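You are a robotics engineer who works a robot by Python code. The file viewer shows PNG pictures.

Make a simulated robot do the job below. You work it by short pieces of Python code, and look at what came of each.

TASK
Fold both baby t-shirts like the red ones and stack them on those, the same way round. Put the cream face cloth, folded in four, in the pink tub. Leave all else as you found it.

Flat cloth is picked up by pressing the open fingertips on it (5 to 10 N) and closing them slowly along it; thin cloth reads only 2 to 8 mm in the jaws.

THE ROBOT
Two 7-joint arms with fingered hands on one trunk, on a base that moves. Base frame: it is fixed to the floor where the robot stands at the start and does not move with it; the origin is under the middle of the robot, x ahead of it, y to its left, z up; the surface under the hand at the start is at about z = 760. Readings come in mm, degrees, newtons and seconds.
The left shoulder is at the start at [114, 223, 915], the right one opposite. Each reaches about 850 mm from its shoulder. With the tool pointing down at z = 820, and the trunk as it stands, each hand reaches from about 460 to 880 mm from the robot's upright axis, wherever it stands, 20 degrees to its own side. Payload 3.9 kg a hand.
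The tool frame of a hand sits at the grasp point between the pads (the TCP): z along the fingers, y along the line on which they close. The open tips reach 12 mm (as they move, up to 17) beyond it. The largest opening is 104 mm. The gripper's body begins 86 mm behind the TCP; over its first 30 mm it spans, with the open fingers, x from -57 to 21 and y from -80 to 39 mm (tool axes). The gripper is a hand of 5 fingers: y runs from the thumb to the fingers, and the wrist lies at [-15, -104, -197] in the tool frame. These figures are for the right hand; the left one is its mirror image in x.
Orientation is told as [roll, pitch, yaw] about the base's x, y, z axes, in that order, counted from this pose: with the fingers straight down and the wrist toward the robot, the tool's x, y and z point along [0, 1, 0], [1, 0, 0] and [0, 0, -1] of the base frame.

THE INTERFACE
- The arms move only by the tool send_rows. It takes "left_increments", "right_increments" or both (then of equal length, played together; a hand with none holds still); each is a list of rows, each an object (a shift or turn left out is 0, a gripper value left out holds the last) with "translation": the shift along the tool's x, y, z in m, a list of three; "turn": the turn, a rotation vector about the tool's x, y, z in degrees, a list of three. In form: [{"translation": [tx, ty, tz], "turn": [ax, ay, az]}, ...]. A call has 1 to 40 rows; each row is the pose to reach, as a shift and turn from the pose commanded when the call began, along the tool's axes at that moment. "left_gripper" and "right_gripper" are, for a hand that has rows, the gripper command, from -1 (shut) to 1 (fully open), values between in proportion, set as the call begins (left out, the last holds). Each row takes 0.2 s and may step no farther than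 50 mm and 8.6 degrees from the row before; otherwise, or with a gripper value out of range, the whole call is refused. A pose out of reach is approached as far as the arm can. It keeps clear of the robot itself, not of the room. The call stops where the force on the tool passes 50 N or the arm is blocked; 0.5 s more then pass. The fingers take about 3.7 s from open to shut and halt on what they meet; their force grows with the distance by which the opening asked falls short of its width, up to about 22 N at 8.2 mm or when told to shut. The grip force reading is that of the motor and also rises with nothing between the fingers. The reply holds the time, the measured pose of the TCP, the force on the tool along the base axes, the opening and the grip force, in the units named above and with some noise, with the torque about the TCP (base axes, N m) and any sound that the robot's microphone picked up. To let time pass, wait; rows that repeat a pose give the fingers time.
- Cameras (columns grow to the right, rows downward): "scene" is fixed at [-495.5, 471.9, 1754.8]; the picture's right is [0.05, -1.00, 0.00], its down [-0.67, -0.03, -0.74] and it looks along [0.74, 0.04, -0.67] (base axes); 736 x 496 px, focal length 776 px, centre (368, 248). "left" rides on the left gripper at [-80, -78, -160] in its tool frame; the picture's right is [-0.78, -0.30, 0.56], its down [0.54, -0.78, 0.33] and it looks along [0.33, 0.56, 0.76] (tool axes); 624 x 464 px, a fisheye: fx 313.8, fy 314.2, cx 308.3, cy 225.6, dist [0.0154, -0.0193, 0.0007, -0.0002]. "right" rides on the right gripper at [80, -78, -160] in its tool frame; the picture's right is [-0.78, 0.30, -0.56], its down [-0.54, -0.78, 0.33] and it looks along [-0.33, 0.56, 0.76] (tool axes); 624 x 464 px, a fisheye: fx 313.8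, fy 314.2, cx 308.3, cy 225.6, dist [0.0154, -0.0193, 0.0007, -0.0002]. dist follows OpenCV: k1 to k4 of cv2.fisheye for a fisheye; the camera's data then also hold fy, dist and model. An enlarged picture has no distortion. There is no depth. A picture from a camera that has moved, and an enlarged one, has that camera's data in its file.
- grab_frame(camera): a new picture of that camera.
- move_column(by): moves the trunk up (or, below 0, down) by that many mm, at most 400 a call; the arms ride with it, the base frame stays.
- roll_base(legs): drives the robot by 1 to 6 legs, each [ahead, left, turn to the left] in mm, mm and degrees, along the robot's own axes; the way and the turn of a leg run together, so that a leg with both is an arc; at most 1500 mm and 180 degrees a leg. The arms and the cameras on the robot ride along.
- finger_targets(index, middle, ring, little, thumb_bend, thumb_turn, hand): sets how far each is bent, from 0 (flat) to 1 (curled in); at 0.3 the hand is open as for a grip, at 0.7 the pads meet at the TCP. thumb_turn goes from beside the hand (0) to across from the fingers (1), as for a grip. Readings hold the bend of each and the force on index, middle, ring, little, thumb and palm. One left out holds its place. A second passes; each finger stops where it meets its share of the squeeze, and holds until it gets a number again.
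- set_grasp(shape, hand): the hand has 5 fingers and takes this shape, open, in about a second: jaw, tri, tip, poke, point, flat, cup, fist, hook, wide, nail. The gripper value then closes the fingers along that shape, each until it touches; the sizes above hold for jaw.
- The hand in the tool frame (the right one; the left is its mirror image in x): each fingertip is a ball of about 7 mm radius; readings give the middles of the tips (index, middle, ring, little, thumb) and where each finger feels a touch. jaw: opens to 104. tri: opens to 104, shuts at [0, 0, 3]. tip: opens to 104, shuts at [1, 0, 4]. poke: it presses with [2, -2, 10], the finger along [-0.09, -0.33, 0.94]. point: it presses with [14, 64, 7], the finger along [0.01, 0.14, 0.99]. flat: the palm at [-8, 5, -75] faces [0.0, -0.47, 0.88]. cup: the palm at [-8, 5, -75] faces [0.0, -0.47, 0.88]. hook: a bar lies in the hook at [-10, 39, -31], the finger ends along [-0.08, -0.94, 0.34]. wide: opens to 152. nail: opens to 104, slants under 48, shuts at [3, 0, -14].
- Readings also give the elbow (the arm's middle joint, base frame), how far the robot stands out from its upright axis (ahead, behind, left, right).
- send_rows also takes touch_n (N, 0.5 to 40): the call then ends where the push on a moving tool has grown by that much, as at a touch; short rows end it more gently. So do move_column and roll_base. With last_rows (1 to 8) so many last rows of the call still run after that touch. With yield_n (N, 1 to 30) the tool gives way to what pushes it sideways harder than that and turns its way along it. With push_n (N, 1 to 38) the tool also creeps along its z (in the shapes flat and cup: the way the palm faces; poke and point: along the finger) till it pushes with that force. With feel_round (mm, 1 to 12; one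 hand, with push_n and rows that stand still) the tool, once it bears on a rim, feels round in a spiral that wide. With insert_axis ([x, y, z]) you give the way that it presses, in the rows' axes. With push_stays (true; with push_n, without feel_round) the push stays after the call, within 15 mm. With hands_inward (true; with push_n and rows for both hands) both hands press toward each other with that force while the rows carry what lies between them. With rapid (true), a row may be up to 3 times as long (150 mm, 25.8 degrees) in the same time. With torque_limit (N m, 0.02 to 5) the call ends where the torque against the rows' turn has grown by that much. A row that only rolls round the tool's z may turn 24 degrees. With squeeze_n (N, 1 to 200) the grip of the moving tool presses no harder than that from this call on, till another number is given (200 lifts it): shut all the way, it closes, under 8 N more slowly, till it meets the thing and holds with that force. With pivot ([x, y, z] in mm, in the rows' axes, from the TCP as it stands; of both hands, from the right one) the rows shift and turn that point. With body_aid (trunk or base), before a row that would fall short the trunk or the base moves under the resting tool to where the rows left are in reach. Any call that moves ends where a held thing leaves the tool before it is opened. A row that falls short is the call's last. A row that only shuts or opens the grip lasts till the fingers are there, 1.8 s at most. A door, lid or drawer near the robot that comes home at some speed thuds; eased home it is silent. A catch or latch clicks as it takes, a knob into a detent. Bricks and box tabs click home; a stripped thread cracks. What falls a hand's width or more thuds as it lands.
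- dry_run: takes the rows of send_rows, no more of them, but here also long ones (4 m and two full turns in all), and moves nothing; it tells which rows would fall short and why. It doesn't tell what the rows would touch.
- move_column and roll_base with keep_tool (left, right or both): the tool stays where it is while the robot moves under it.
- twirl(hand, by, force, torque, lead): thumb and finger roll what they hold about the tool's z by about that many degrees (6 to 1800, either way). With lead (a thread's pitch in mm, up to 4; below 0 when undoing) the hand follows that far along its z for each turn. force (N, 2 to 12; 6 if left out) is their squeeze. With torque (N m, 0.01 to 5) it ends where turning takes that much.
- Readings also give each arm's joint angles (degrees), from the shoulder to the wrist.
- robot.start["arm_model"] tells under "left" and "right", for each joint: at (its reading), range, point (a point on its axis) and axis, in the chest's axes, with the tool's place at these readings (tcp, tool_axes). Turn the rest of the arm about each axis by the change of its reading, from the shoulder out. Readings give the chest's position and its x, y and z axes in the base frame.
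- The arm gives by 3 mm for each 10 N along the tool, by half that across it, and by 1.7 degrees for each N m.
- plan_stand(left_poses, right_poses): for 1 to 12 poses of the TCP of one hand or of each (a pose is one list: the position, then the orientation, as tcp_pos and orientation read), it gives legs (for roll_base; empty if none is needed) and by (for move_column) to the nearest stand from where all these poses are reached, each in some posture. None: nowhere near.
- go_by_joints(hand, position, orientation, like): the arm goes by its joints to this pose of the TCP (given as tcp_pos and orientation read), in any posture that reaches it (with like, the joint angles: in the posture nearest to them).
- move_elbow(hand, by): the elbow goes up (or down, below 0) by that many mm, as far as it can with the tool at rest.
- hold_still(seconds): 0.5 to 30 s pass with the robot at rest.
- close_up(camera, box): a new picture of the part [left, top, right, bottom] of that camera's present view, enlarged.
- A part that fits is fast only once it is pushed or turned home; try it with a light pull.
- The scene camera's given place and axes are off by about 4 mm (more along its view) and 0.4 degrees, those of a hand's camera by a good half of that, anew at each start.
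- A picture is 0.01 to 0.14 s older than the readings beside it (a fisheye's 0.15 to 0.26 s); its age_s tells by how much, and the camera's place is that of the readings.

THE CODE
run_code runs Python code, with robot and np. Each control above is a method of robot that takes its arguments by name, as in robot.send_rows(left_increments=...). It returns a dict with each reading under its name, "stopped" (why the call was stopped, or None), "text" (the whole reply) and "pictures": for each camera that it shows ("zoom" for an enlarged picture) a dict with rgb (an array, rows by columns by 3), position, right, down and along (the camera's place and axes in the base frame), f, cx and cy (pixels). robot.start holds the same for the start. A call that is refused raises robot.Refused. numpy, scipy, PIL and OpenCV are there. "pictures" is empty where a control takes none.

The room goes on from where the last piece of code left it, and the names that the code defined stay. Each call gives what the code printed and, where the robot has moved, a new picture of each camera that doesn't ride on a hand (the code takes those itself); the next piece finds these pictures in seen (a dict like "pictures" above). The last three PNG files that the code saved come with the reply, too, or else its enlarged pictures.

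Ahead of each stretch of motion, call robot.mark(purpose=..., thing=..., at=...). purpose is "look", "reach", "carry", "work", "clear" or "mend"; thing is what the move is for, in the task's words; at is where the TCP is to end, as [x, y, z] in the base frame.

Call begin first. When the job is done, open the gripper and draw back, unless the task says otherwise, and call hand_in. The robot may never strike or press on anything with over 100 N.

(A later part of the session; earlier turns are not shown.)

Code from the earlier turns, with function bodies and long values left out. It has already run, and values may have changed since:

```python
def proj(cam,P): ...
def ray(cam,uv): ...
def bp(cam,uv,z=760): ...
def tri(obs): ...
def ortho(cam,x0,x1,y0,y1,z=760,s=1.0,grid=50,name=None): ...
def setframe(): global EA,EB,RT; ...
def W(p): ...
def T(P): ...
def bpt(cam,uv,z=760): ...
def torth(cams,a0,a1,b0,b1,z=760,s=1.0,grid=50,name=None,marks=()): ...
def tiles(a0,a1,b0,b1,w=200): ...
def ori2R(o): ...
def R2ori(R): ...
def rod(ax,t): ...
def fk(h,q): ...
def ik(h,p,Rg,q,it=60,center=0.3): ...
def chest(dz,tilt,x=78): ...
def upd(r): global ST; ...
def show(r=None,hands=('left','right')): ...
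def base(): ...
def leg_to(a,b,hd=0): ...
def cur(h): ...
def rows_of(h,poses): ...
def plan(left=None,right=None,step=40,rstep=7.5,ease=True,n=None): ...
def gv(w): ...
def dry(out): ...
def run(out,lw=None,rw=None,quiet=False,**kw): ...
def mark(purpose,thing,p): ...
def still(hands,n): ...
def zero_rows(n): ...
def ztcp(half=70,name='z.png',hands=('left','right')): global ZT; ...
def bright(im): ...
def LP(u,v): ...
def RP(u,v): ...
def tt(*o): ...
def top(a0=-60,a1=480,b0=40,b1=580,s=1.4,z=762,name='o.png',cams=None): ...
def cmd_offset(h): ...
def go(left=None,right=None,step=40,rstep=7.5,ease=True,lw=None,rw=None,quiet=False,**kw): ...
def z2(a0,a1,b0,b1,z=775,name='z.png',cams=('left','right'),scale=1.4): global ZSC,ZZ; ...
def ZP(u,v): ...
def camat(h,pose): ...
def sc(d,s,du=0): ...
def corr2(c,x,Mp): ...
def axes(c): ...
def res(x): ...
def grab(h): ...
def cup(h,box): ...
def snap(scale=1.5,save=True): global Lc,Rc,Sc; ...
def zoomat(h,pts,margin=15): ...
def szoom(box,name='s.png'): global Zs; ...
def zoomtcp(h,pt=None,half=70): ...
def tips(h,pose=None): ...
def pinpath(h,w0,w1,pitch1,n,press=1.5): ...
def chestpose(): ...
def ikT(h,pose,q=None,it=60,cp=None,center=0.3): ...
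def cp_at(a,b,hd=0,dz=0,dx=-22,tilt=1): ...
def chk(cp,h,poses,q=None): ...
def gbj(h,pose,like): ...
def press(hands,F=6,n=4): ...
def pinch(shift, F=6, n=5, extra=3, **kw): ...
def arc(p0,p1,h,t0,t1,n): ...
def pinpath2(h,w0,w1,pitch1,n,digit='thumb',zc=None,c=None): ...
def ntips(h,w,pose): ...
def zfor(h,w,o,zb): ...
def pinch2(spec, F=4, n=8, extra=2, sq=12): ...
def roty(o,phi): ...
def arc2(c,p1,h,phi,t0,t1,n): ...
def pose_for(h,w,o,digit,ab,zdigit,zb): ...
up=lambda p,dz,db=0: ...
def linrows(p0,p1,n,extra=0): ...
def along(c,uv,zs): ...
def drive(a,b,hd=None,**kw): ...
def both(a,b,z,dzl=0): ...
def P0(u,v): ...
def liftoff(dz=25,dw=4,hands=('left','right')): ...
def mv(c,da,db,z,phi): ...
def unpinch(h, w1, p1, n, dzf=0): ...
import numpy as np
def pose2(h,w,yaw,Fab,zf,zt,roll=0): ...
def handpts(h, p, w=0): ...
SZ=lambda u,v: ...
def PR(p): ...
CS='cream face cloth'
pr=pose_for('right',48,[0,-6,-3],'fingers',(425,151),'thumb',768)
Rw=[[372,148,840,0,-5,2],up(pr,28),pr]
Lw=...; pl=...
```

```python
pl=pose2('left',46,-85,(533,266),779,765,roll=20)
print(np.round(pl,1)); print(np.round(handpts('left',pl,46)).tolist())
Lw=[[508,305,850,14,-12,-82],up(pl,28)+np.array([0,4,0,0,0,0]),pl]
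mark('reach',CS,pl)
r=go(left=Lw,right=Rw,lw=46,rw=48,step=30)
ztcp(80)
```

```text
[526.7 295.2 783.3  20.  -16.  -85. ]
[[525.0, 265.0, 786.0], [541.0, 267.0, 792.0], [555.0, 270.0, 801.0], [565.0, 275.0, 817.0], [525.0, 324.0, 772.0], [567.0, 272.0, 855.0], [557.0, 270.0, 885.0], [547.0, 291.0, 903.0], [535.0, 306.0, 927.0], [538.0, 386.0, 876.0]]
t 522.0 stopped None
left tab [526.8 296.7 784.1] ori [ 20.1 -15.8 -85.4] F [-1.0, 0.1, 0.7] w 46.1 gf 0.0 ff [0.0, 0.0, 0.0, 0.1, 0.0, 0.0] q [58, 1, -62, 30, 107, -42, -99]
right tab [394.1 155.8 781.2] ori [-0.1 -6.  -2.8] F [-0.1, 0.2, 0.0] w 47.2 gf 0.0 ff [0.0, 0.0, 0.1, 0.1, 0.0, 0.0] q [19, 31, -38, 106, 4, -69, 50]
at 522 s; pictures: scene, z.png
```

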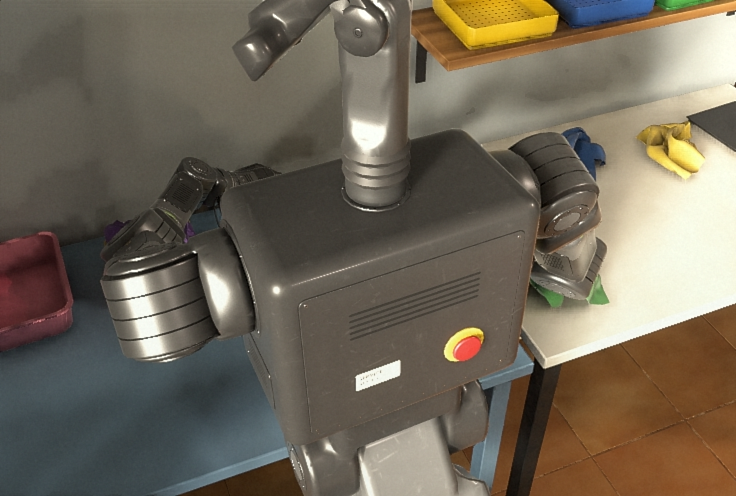

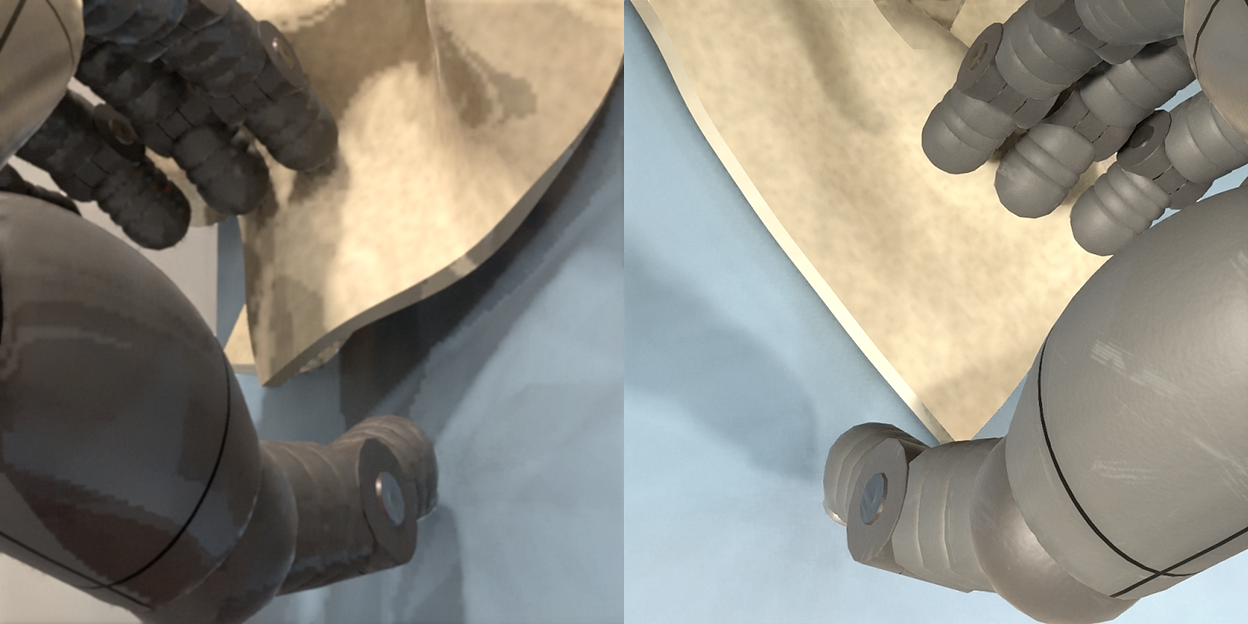

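```python
mark('work',CS,cur('right'))
r=press(['right'],F=5,n=4)
show(r)
r=pinch2({'right':('fingers',-18)},F=4,n=8,extra=2,sq=14)
n=8
ws=np.linspace(46,0,n+1)[1:]; zt=np.interp(np.linspace(0,1,n+1)[1:],[0,0.45,0.8,1],[765,765,773,776])
poses=[pose2('left',w,-85,(533,268),780,z,roll=20) for w,z in zip(ws,zt)]
poses+= [poses[-1]]*2
print(np.round(poses,1))
print(dry({'left':np.array(poses)}))
```

```text
t 523.1 stopped None
left tab [526.5 297.  784. ] ori [ 20.1 -15.8 -85.4] F [-1.0, 0.1, 0.7] w 46.1 gf 0.1 ff [0.1, 0.1, 0.0, 0.0, 0.1, 0.0] q [58, 1, -62, 30, 107, -42, -99]
right tab [394.7 155.5 775.6] ori [ 0.  -6.  -2.8] F [-0.2, -0.1, 4.4] w 47.5 gf 0.0 ff [0.0, 0.0, 0.0, 0.1, 4.3, 0.0] q [18, 31, -38, 104, 3, -68, 50]
t 525.6 stopped None
right tab [421.6 154.2 776.1] ori [  0.2 -17.8  -3. ] F [-0.4, 0.3, 0.6] w 0.0 gf 14.1 ff [0.1, 0.0, 0.1, 0.1, 0.0, 0.0] q [15, 30, -38, 102, -11, -57, 56]
[[527.  294.2 783.7  20.  -19.  -85. ]
 [527.2 291.2 783.5  20.  -21.5 -85. ]
 [527.5 288.3 783.6  20.  -24.  -85. ]
 [527.7 285.5 784.1  20.  -26.  -85. ]
 [528.  283.  785.5  20.  -25.5 -85. ]
 [528.2 280.4 787.   20.  -24.5 -85. ]
 [528.4 277.8 788.1  20.  -25.  -85. ]
 [528.6 275.2 788.9  20.  -27.5 -85. ]
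 [528.6 275.2 788.9  20.  -27.5 -85. ]
 [528.6 275.2 788.9  20.  -27.5 -85. ]]
every row is in reach
left fingertips at the last pose, as now bent (base frame): [[715.0, 687.0, 797.0], [727.0, 697.0, 803.0], [738.0, 708.0, 811.0], [744.0, 718.0, 828.0], [692.0, 738.0, 772.0]]
at 526 s; pictures: scene
```

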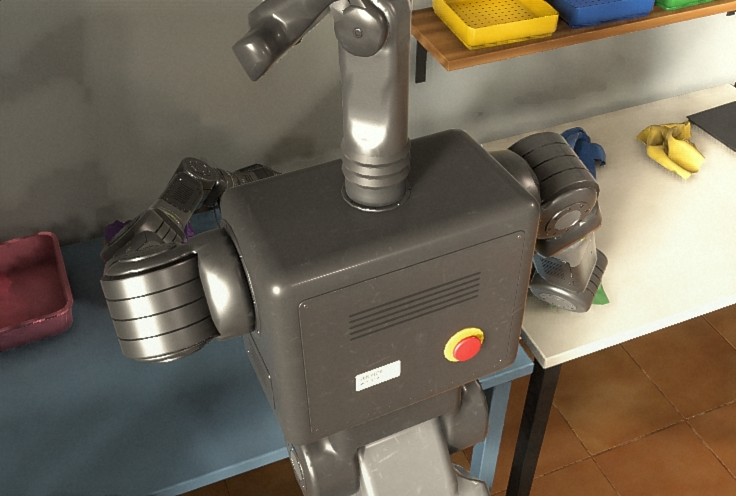

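```python
zt=np.interp(np.linspace(0,1,n+1)[1:],[0,0.4,0.8,1],[765,765,772,775])
poses=[pose_for('left',w,[20,-16.5,-85],'fingers',(533,268),'thumb',z) for w,z in zip(ws,zt)]
poses+= [poses[-1]]*2
r=robot.send_rows(left_increments=rows_of('left',np.array(poses)),left_gripper=-1,squeeze_n=14)
show(r)
ztcp(80)
```

```text
t 528.2 stopped None
left tab [529.  274.8 787.4] ori [ 20.  -16.8 -84.9] F [-1.2, 0.2, 0.7] w 0.0 gf 13.7 ff [0.0, 0.0, 0.1, 0.0, 0.1, 0.0] q [60, -2, -68, 26, 116, -39, -101]
right tab [421.6 154.1 776. ] ori [  0.2 -17.8  -3. ] F [-0.1, 0.1, 0.7] w 0.0 gf 14.2 ff [0.0, 0.1, 0.1, 0.0, 0.1, 0.1] q [15, 30, -38, 102, -11, -57, 56]
at 528 s; pictures: scene, z.png
```

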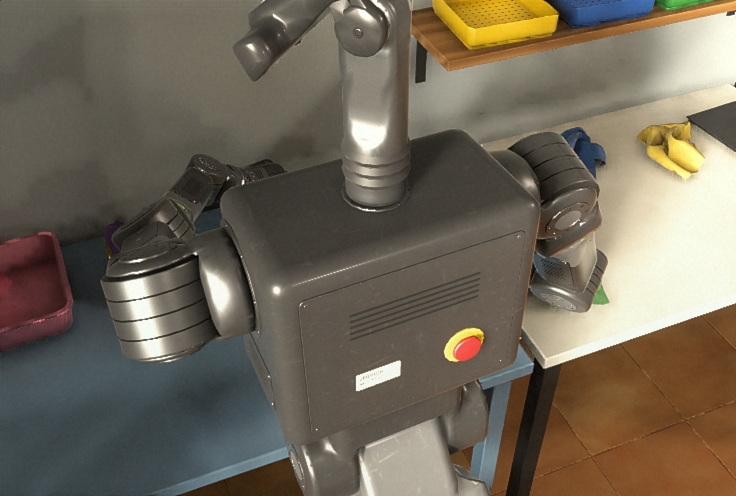

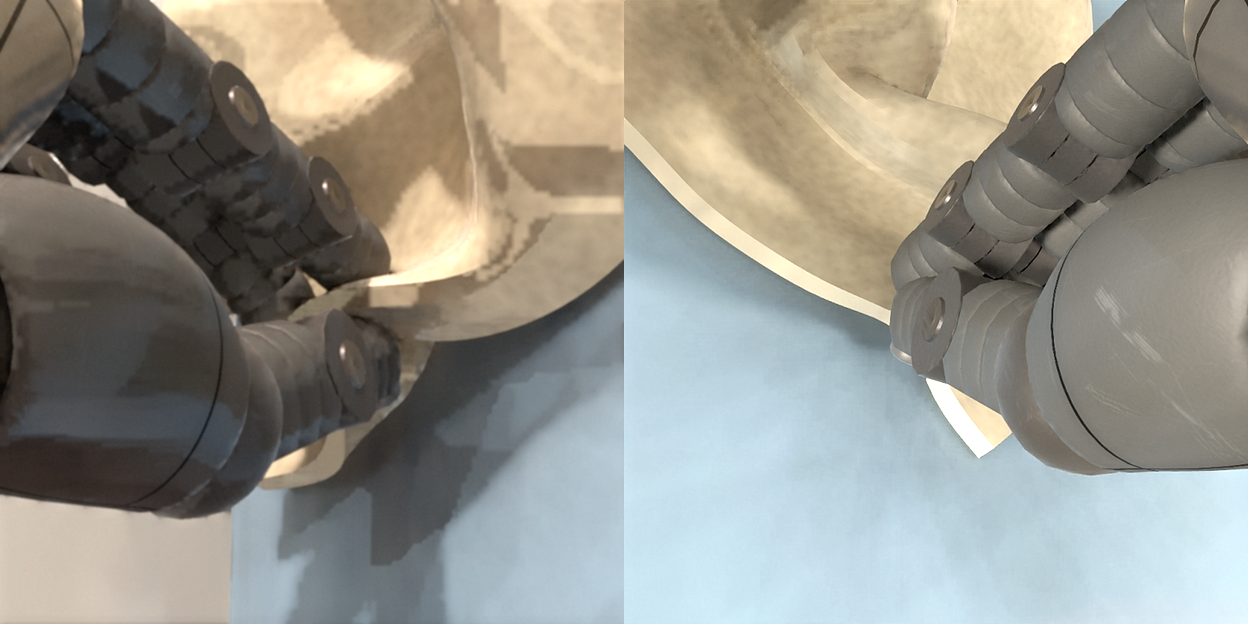

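```python
snap(); top(330,620,50,350,3,766)
```

```text
at 528 s; pictures: hands.png, o.png
```

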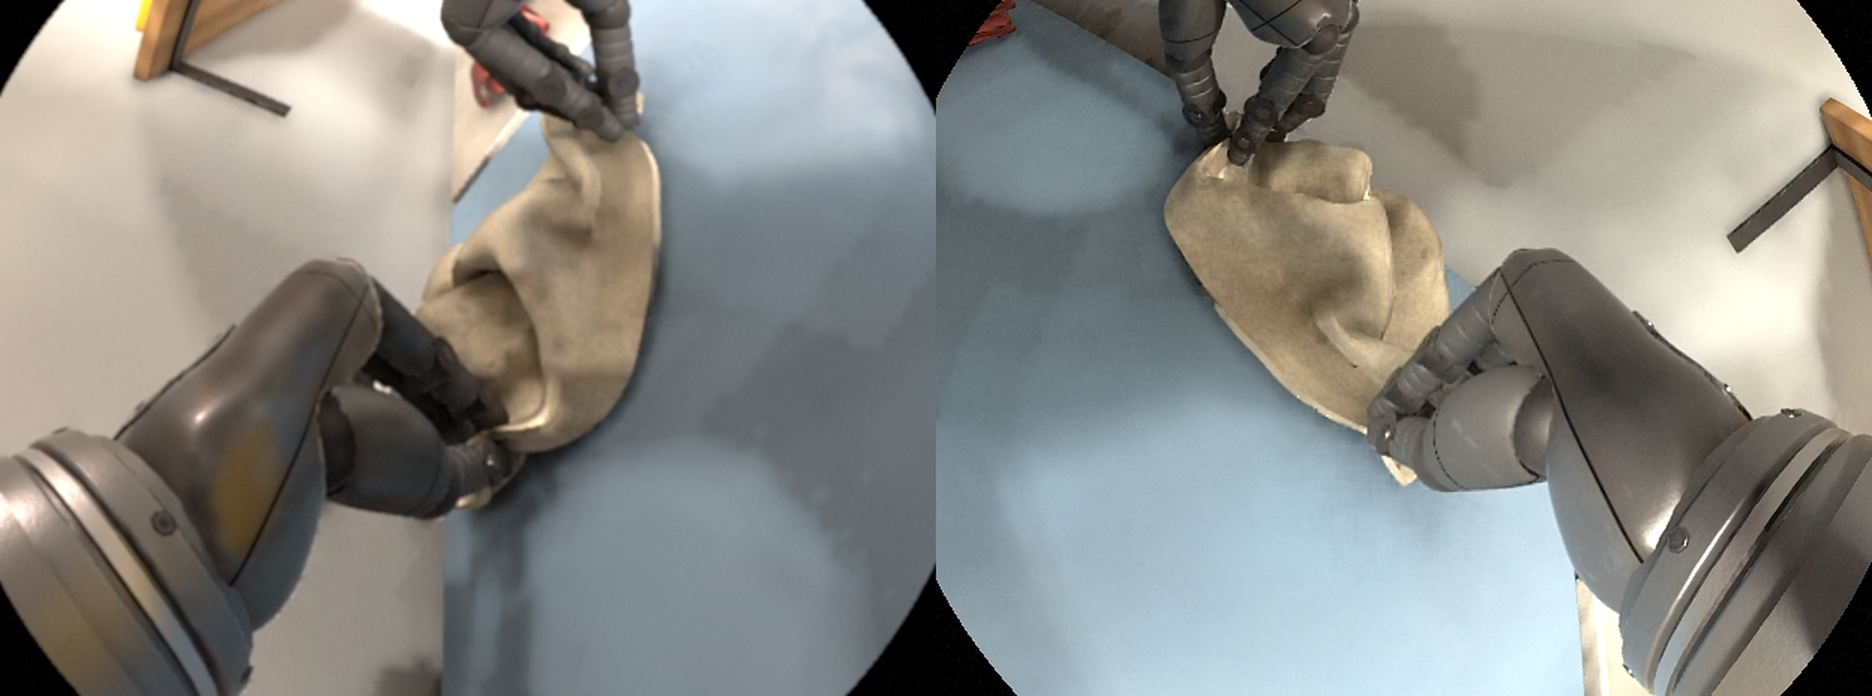

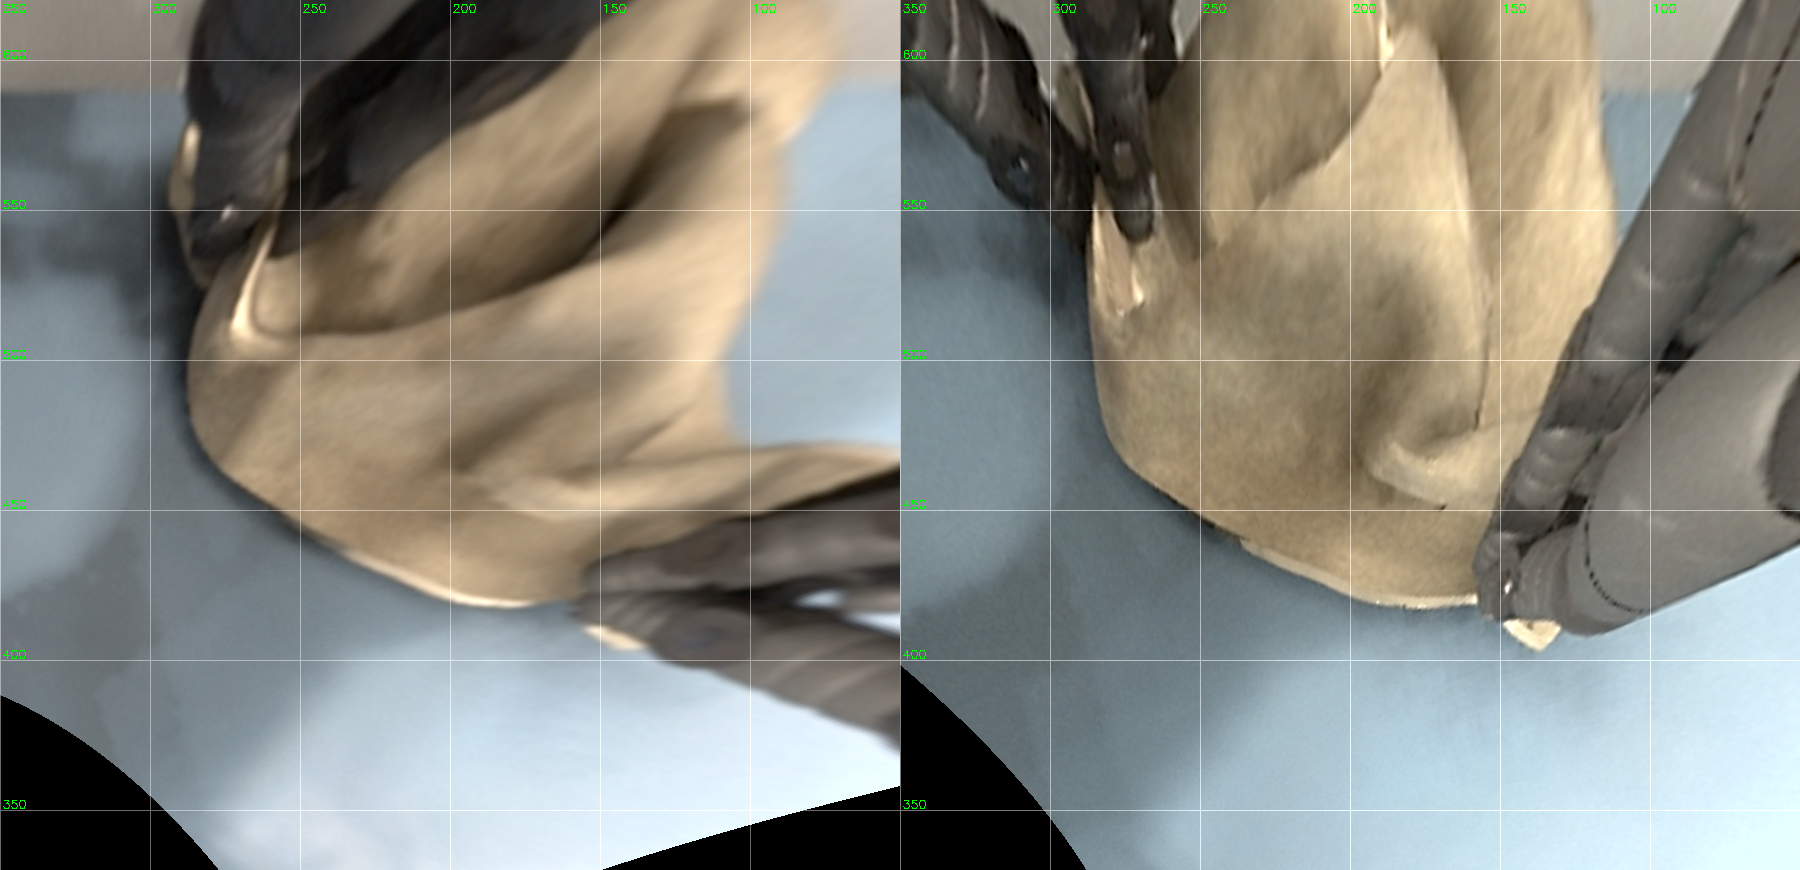

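```python
cr=cur('right')
pr=pose_for('right',34,[0,-1.5,-8],'thumb',(424,166),'thumb',770)
print(np.round(pr,1)); print(np.round(ntips('right',34,pr),1))
mark('mend',CS,pr)
w1=cr+np.array([2,2,14,0,4,0]); w2=up(pr,14); w2[0]-=6
r=go(right=[w1,w2,pr],rw=34,step=8,quiet=True)
r=press(['right'],F=7,n=5)
show(r)
ztcp(70,hands=('right',))
```

```text
[448.2 162.6 780.6   0.   -1.5  -8. ]
[[472.9 165.2 777.3]
 [470.5 148.4 777.3]
 [469.1 131.9 781. ]
 [467.6 116.4 793.3]
 [424.  166.  777. ]]
t 532.4 stopped None
left tab [528.3 275.2 786.8] ori [ 20.  -16.8 -84.9] F [-1.1, 0.2, 0.8] w 0.0 gf 13.7 ff [0.1, 0.1, 0.0, 0.1, 0.1, 0.1] q [60, -2, -69, 26, 116, -39, -101]
right tab [449.5 162.6 777.4] ori [-0.2 -2.  -8.2] F [0.2, -0.1, 4.4] w 34.6 gf 0.1 ff [0.0, 0.0, 0.0, 0.1, 0.0, 0.0] q [28, 23, -37, 91, 6, -72, 48]
at 532 s; pictures: scene, z.png
```

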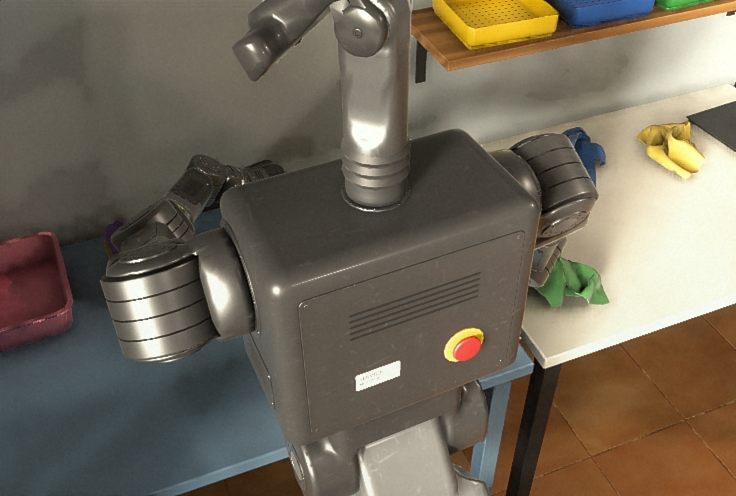

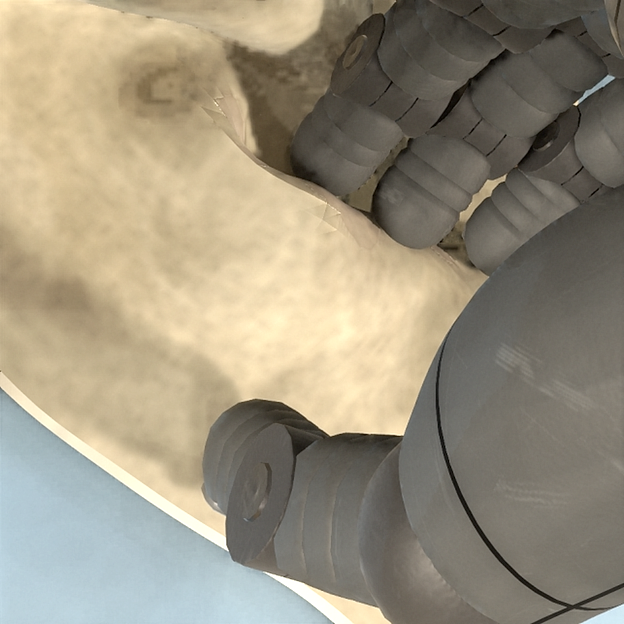

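```python
r=robot.send_rows(right_increments=zero_rows(9),right_gripper=-1,push_n=6,squeeze_n=14)
show(r)
ztcp(70,hands=('right',))
```

```text
t 535.9 stopped None
left tab [528.3 275.2 787. ] ori [ 20.  -16.8 -84.9] F [-1.1, 0.2, 0.7] w 0.0 gf 13.8 ff [0.0, 0.1, 0.1, 0.0, 0.1, 0.2] q [60, -2, -69, 26, 116, -39, -101]
right tab [449.9 162.8 777.2] ori [-0.1 -2.  -8.2] F [0.7, 0.4, 6.0] w 0.0 gf 14.3 ff [0.0, 0.0, 0.0, 0.1, 0.0, 0.0] q [28, 23, -37, 91, 6, -72, 48]
at 536 s; pictures: scene, z.png
```

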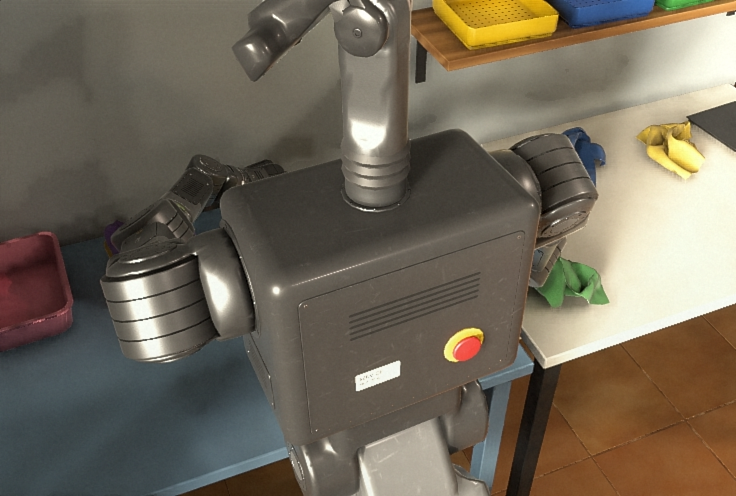

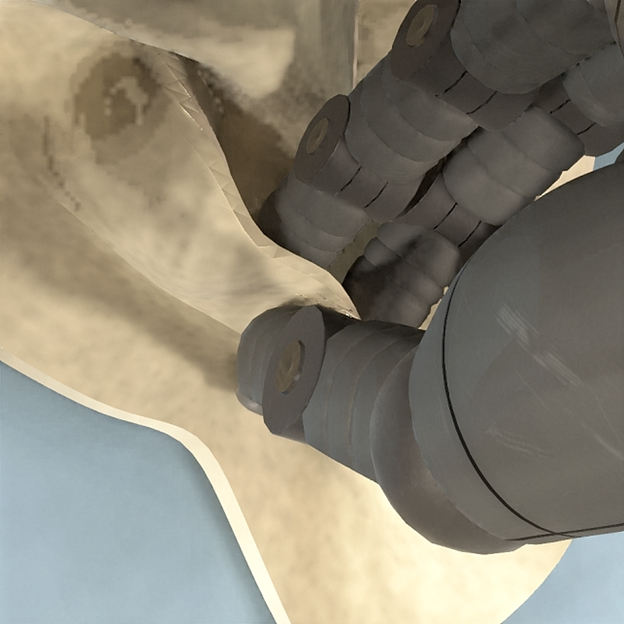

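```python
Lw=[[520,282,825,18,-17,-80],[495,305,885,12,-19,-63],[460,340,970,4,-23,-38],[432,367,1060,-3,-28,-15]]
Rw=[[448,163,812,0,-4,-7],[443,164,870,1,-9,-2],[437,166,952,2,-17,4],[432,170,1042,3,-28,10]]
mark('work',CS,Lw[-1])
r=go(left=Lw,right=Rw,step=30)
snap()
```

```text
t 539.0 stopped None
left tab [ 432.1  365.5 1061.1] ori [ -3.2 -28.2 -14.7] F [1.0, -4.0, -0.2] w 0.0 gf 14.1 ff [0.0, 0.1, 0.0, 0.0, 0.1, 0.1] q [68, 32, -68, 117, 21, -71, 64]
right tab [ 431.6  173.  1039.4] ori [  3.  -27.8  10.4] F [-1.8, 4.5, 0.3] w 0.0 gf 14.5 ff [0.0, 0.0, 0.0, 0.0, 0.0, 0.0] q [34, 37, -26, 126, 20, -74, 38]
at 540 s; pictures: scene, hands.png
```

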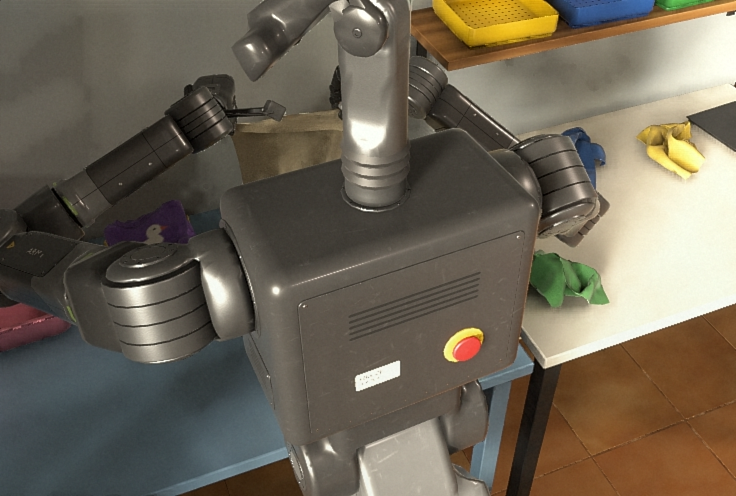

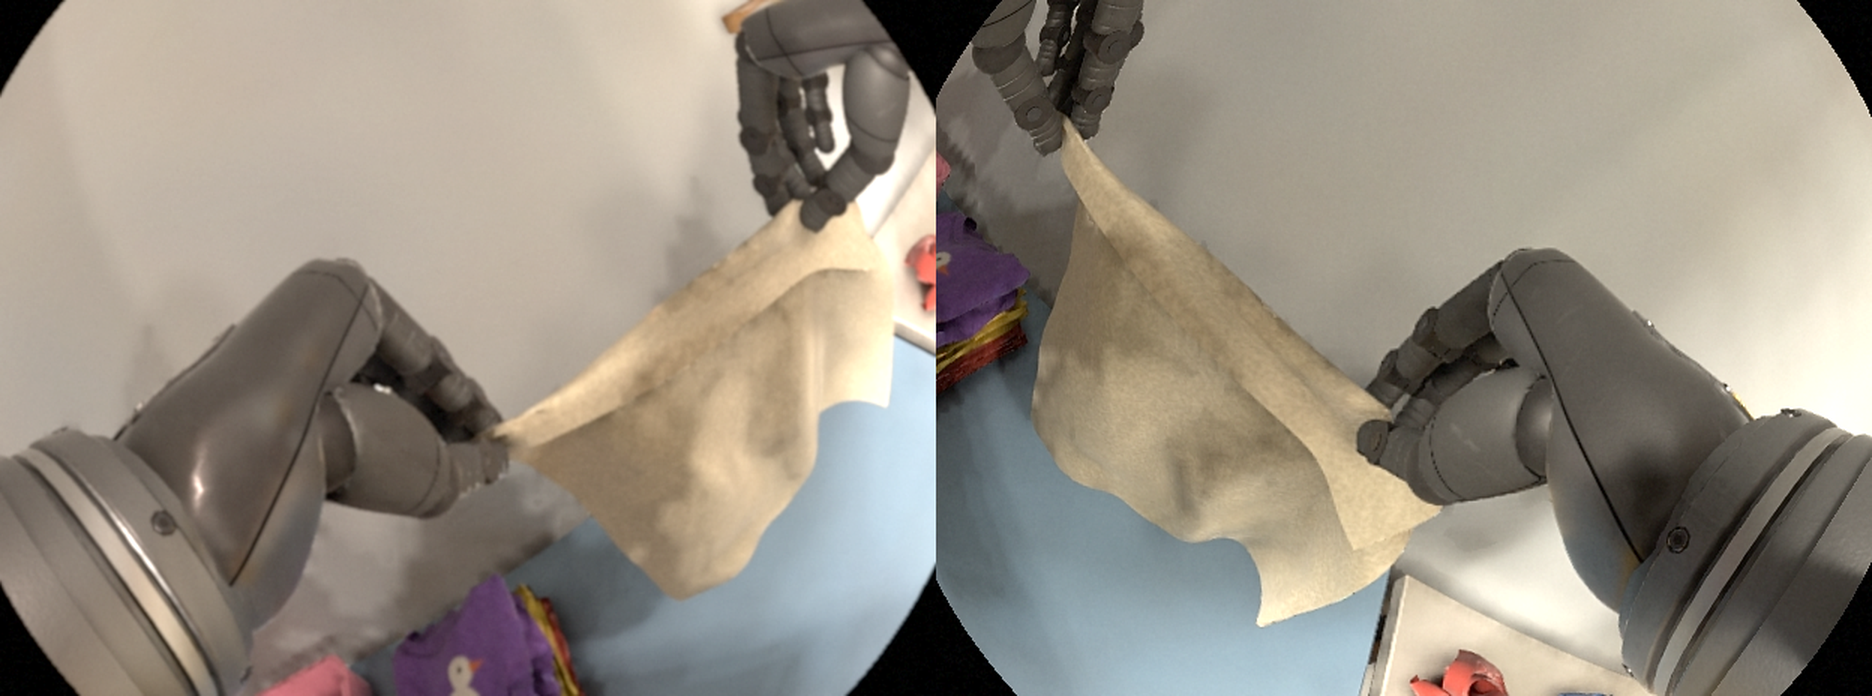

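```python
print('BR',end=' '); tt(LP(888,405),RP(1260,625))
print('flap',end=' '); tt(LP(878,270),RP(1352,550))
print('BL',end=' '); tt(LP(680,598),RP(1062,470))
print('BL2',end=' '); tt(LP(680,598),RP(1033,410))
print('mid',end=' '); tt(LP(822,412),RP(1225,540))
z2(380,520,250,430,830,name='z.png')
szoom([215,85,365,186])
```

```text
BR [410. 141. 858.] [3.6 3.6]
flap [403. 151. 991.] [1.4 1.4]
BL [496. 353. 689.] [6.1 6.1]
BL2 [420. 343. 869.] [10.6 10.6]
mid [436. 190. 885.] [3. 3.]
at 544 s; pictures: z.png, s.png
```

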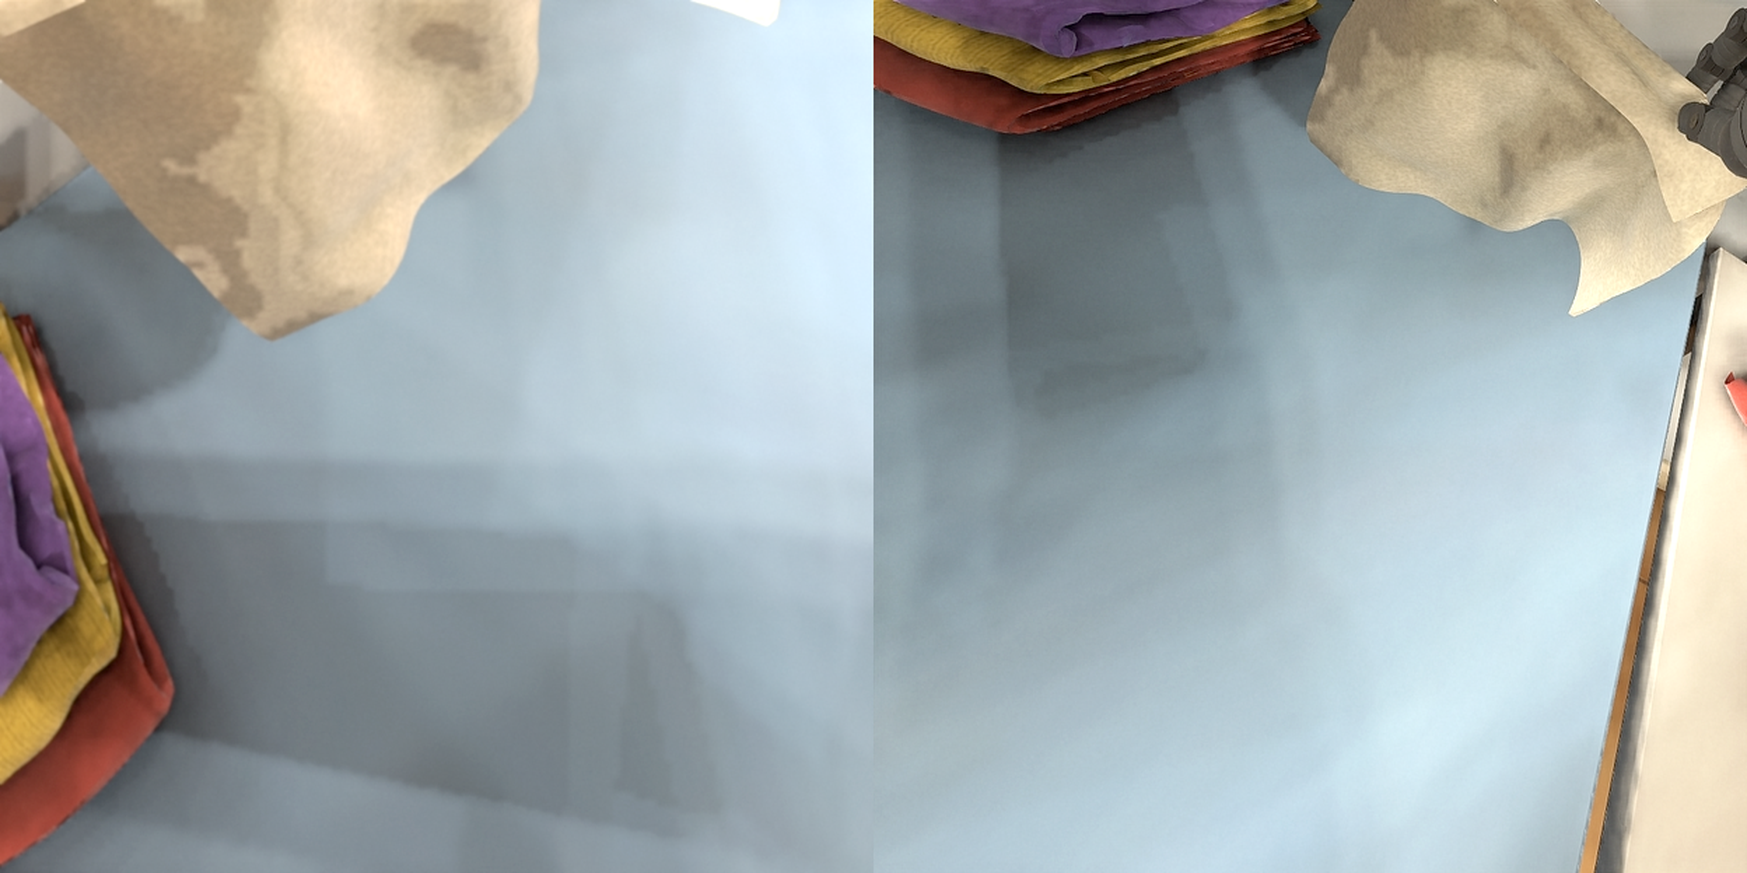

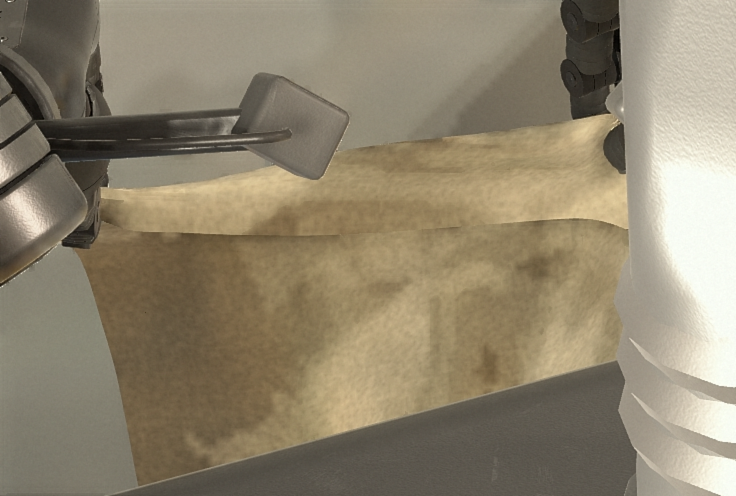

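```python
Lw=[[455,345,1030,-3,-28,-15],[440,332,985,-3,-28,-15],[370,330,922,-3,-26,-15],[295,330,865,-3,-22,-15],[225,330,825,-3,-16,-15],[175,330,808,-3,-12,-15]]
Rw=[[457,158,1005,3,-28,10],[448,146,958,3,-27,10],[390,146,903,3,-22,10],[322,146,858,3,-12,10],[258,146,832,3,0,10],[210,146,822,3,10,10]]
print(dry(plan(left=Lw,right=Rw)))
```

```text
every row is in reach
left fingertips at the last pose, as now bent (base frame): [[363.0, 618.0, 804.0], [360.0, 631.0, 802.0], [354.0, 648.0, 805.0], [350.0, 663.0, 817.0], [347.0, 620.0, 800.0]]
right fingertips at the last pose, as now bent (base frame): [[472.0, 472.0, 816.0], [480.0, 456.0, 816.0], [485.0, 441.0, 820.0], [497.0, 430.0, 831.0], [461.0, 460.0, 820.0]]
at 544 s; pictures: scene
```

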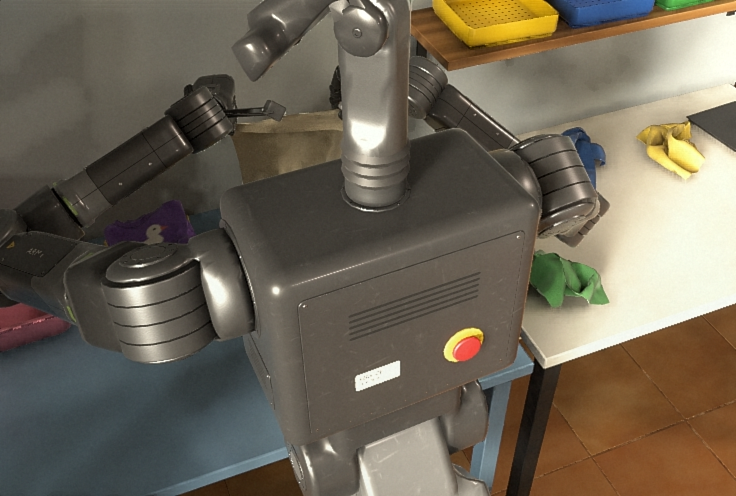

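```python
mark('work',CS,Lw[-1])
r=go(left=Lw,right=Rw,step=30)
snap(); top(120,520,40,440,2,766)
```

```text
t 547.6 stopped None
left tab [172.8 333.1 808. ] ori [ -2.8 -12.1 -15.2] F [1.9, -3.0, 1.1] w 0.0 gf 14.2 ff [0.1, 0.0, 0.0, 0.0, 0.1, 0.0] q [32, 29, -92, 130, -18, -85, 78]
right tab [208.1 145.5 822.5] ori [3.  9.9 9.7] F [-2.3, 3.6, -0.7] w 0.0 gf 13.7 ff [0.0, 0.0, 0.0, 0.1, 0.0, 0.0] q [2, 46, -30, 136, 23, -84, 45]
at 548 s; pictures: scene, hands.png, o.png
```

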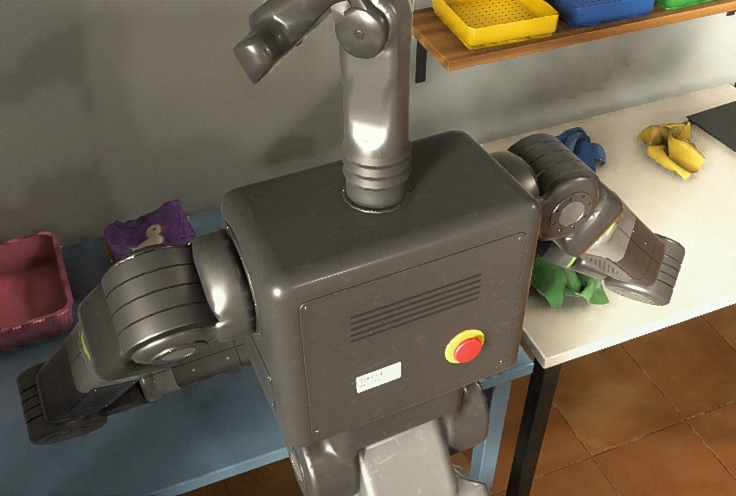

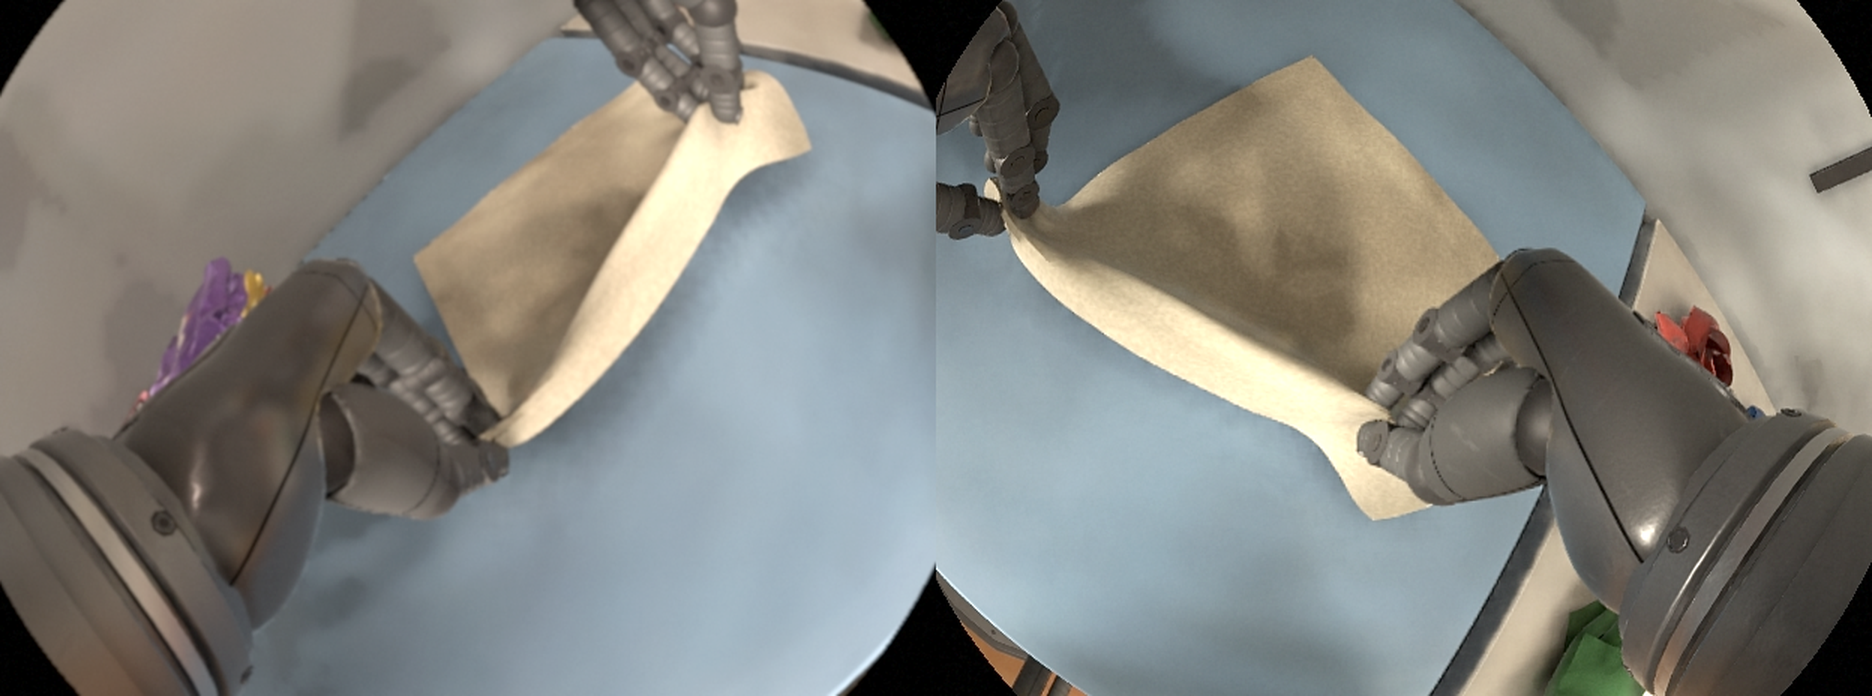

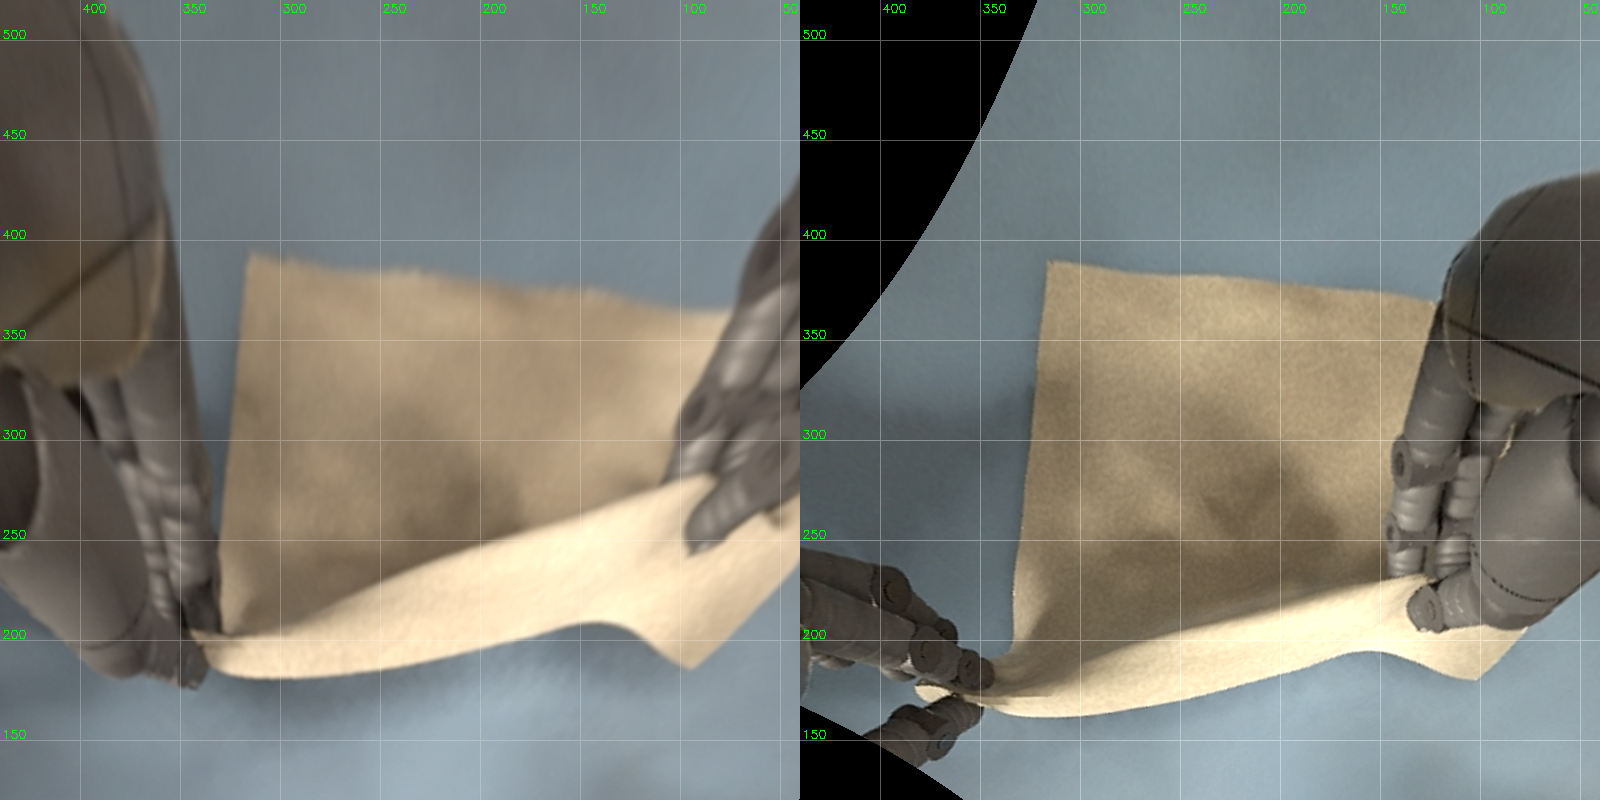

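```python
Lw=[[178,331,800,-3,-10,-15],[182,330,792,-3,-8,-15]]
Rw=[[220,148,802,2,10,7],[234,149,780,0,0,3]]
r=go(left=Lw,right=Rw,step=12)
snap(); top(120,520,40,440,2,766)
```

```text
t 549.3 stopped None
left tab [181.2 330.7 792.1] ori [ -2.8  -8.  -15. ] F [1.7, -2.4, 0.5] w 0.0 gf 14.1 ff [0.1, 0.0, 0.0, 0.0, 0.0, 0.0] q [32, 28, -90, 126, -11, -84, 77]
right tab [233.9 149.4 782.1] ori [0.  0.2 3.3] F [-3.1, 1.7, 3.9] w 0.0 gf 14.1 ff [0.0, 0.0, 0.1, 0.0, 0.0, 0.0] q [-4, 41, -34, 130, 2, -75, 50]
at 549 s; pictures: scene, hands.png, o.png
```

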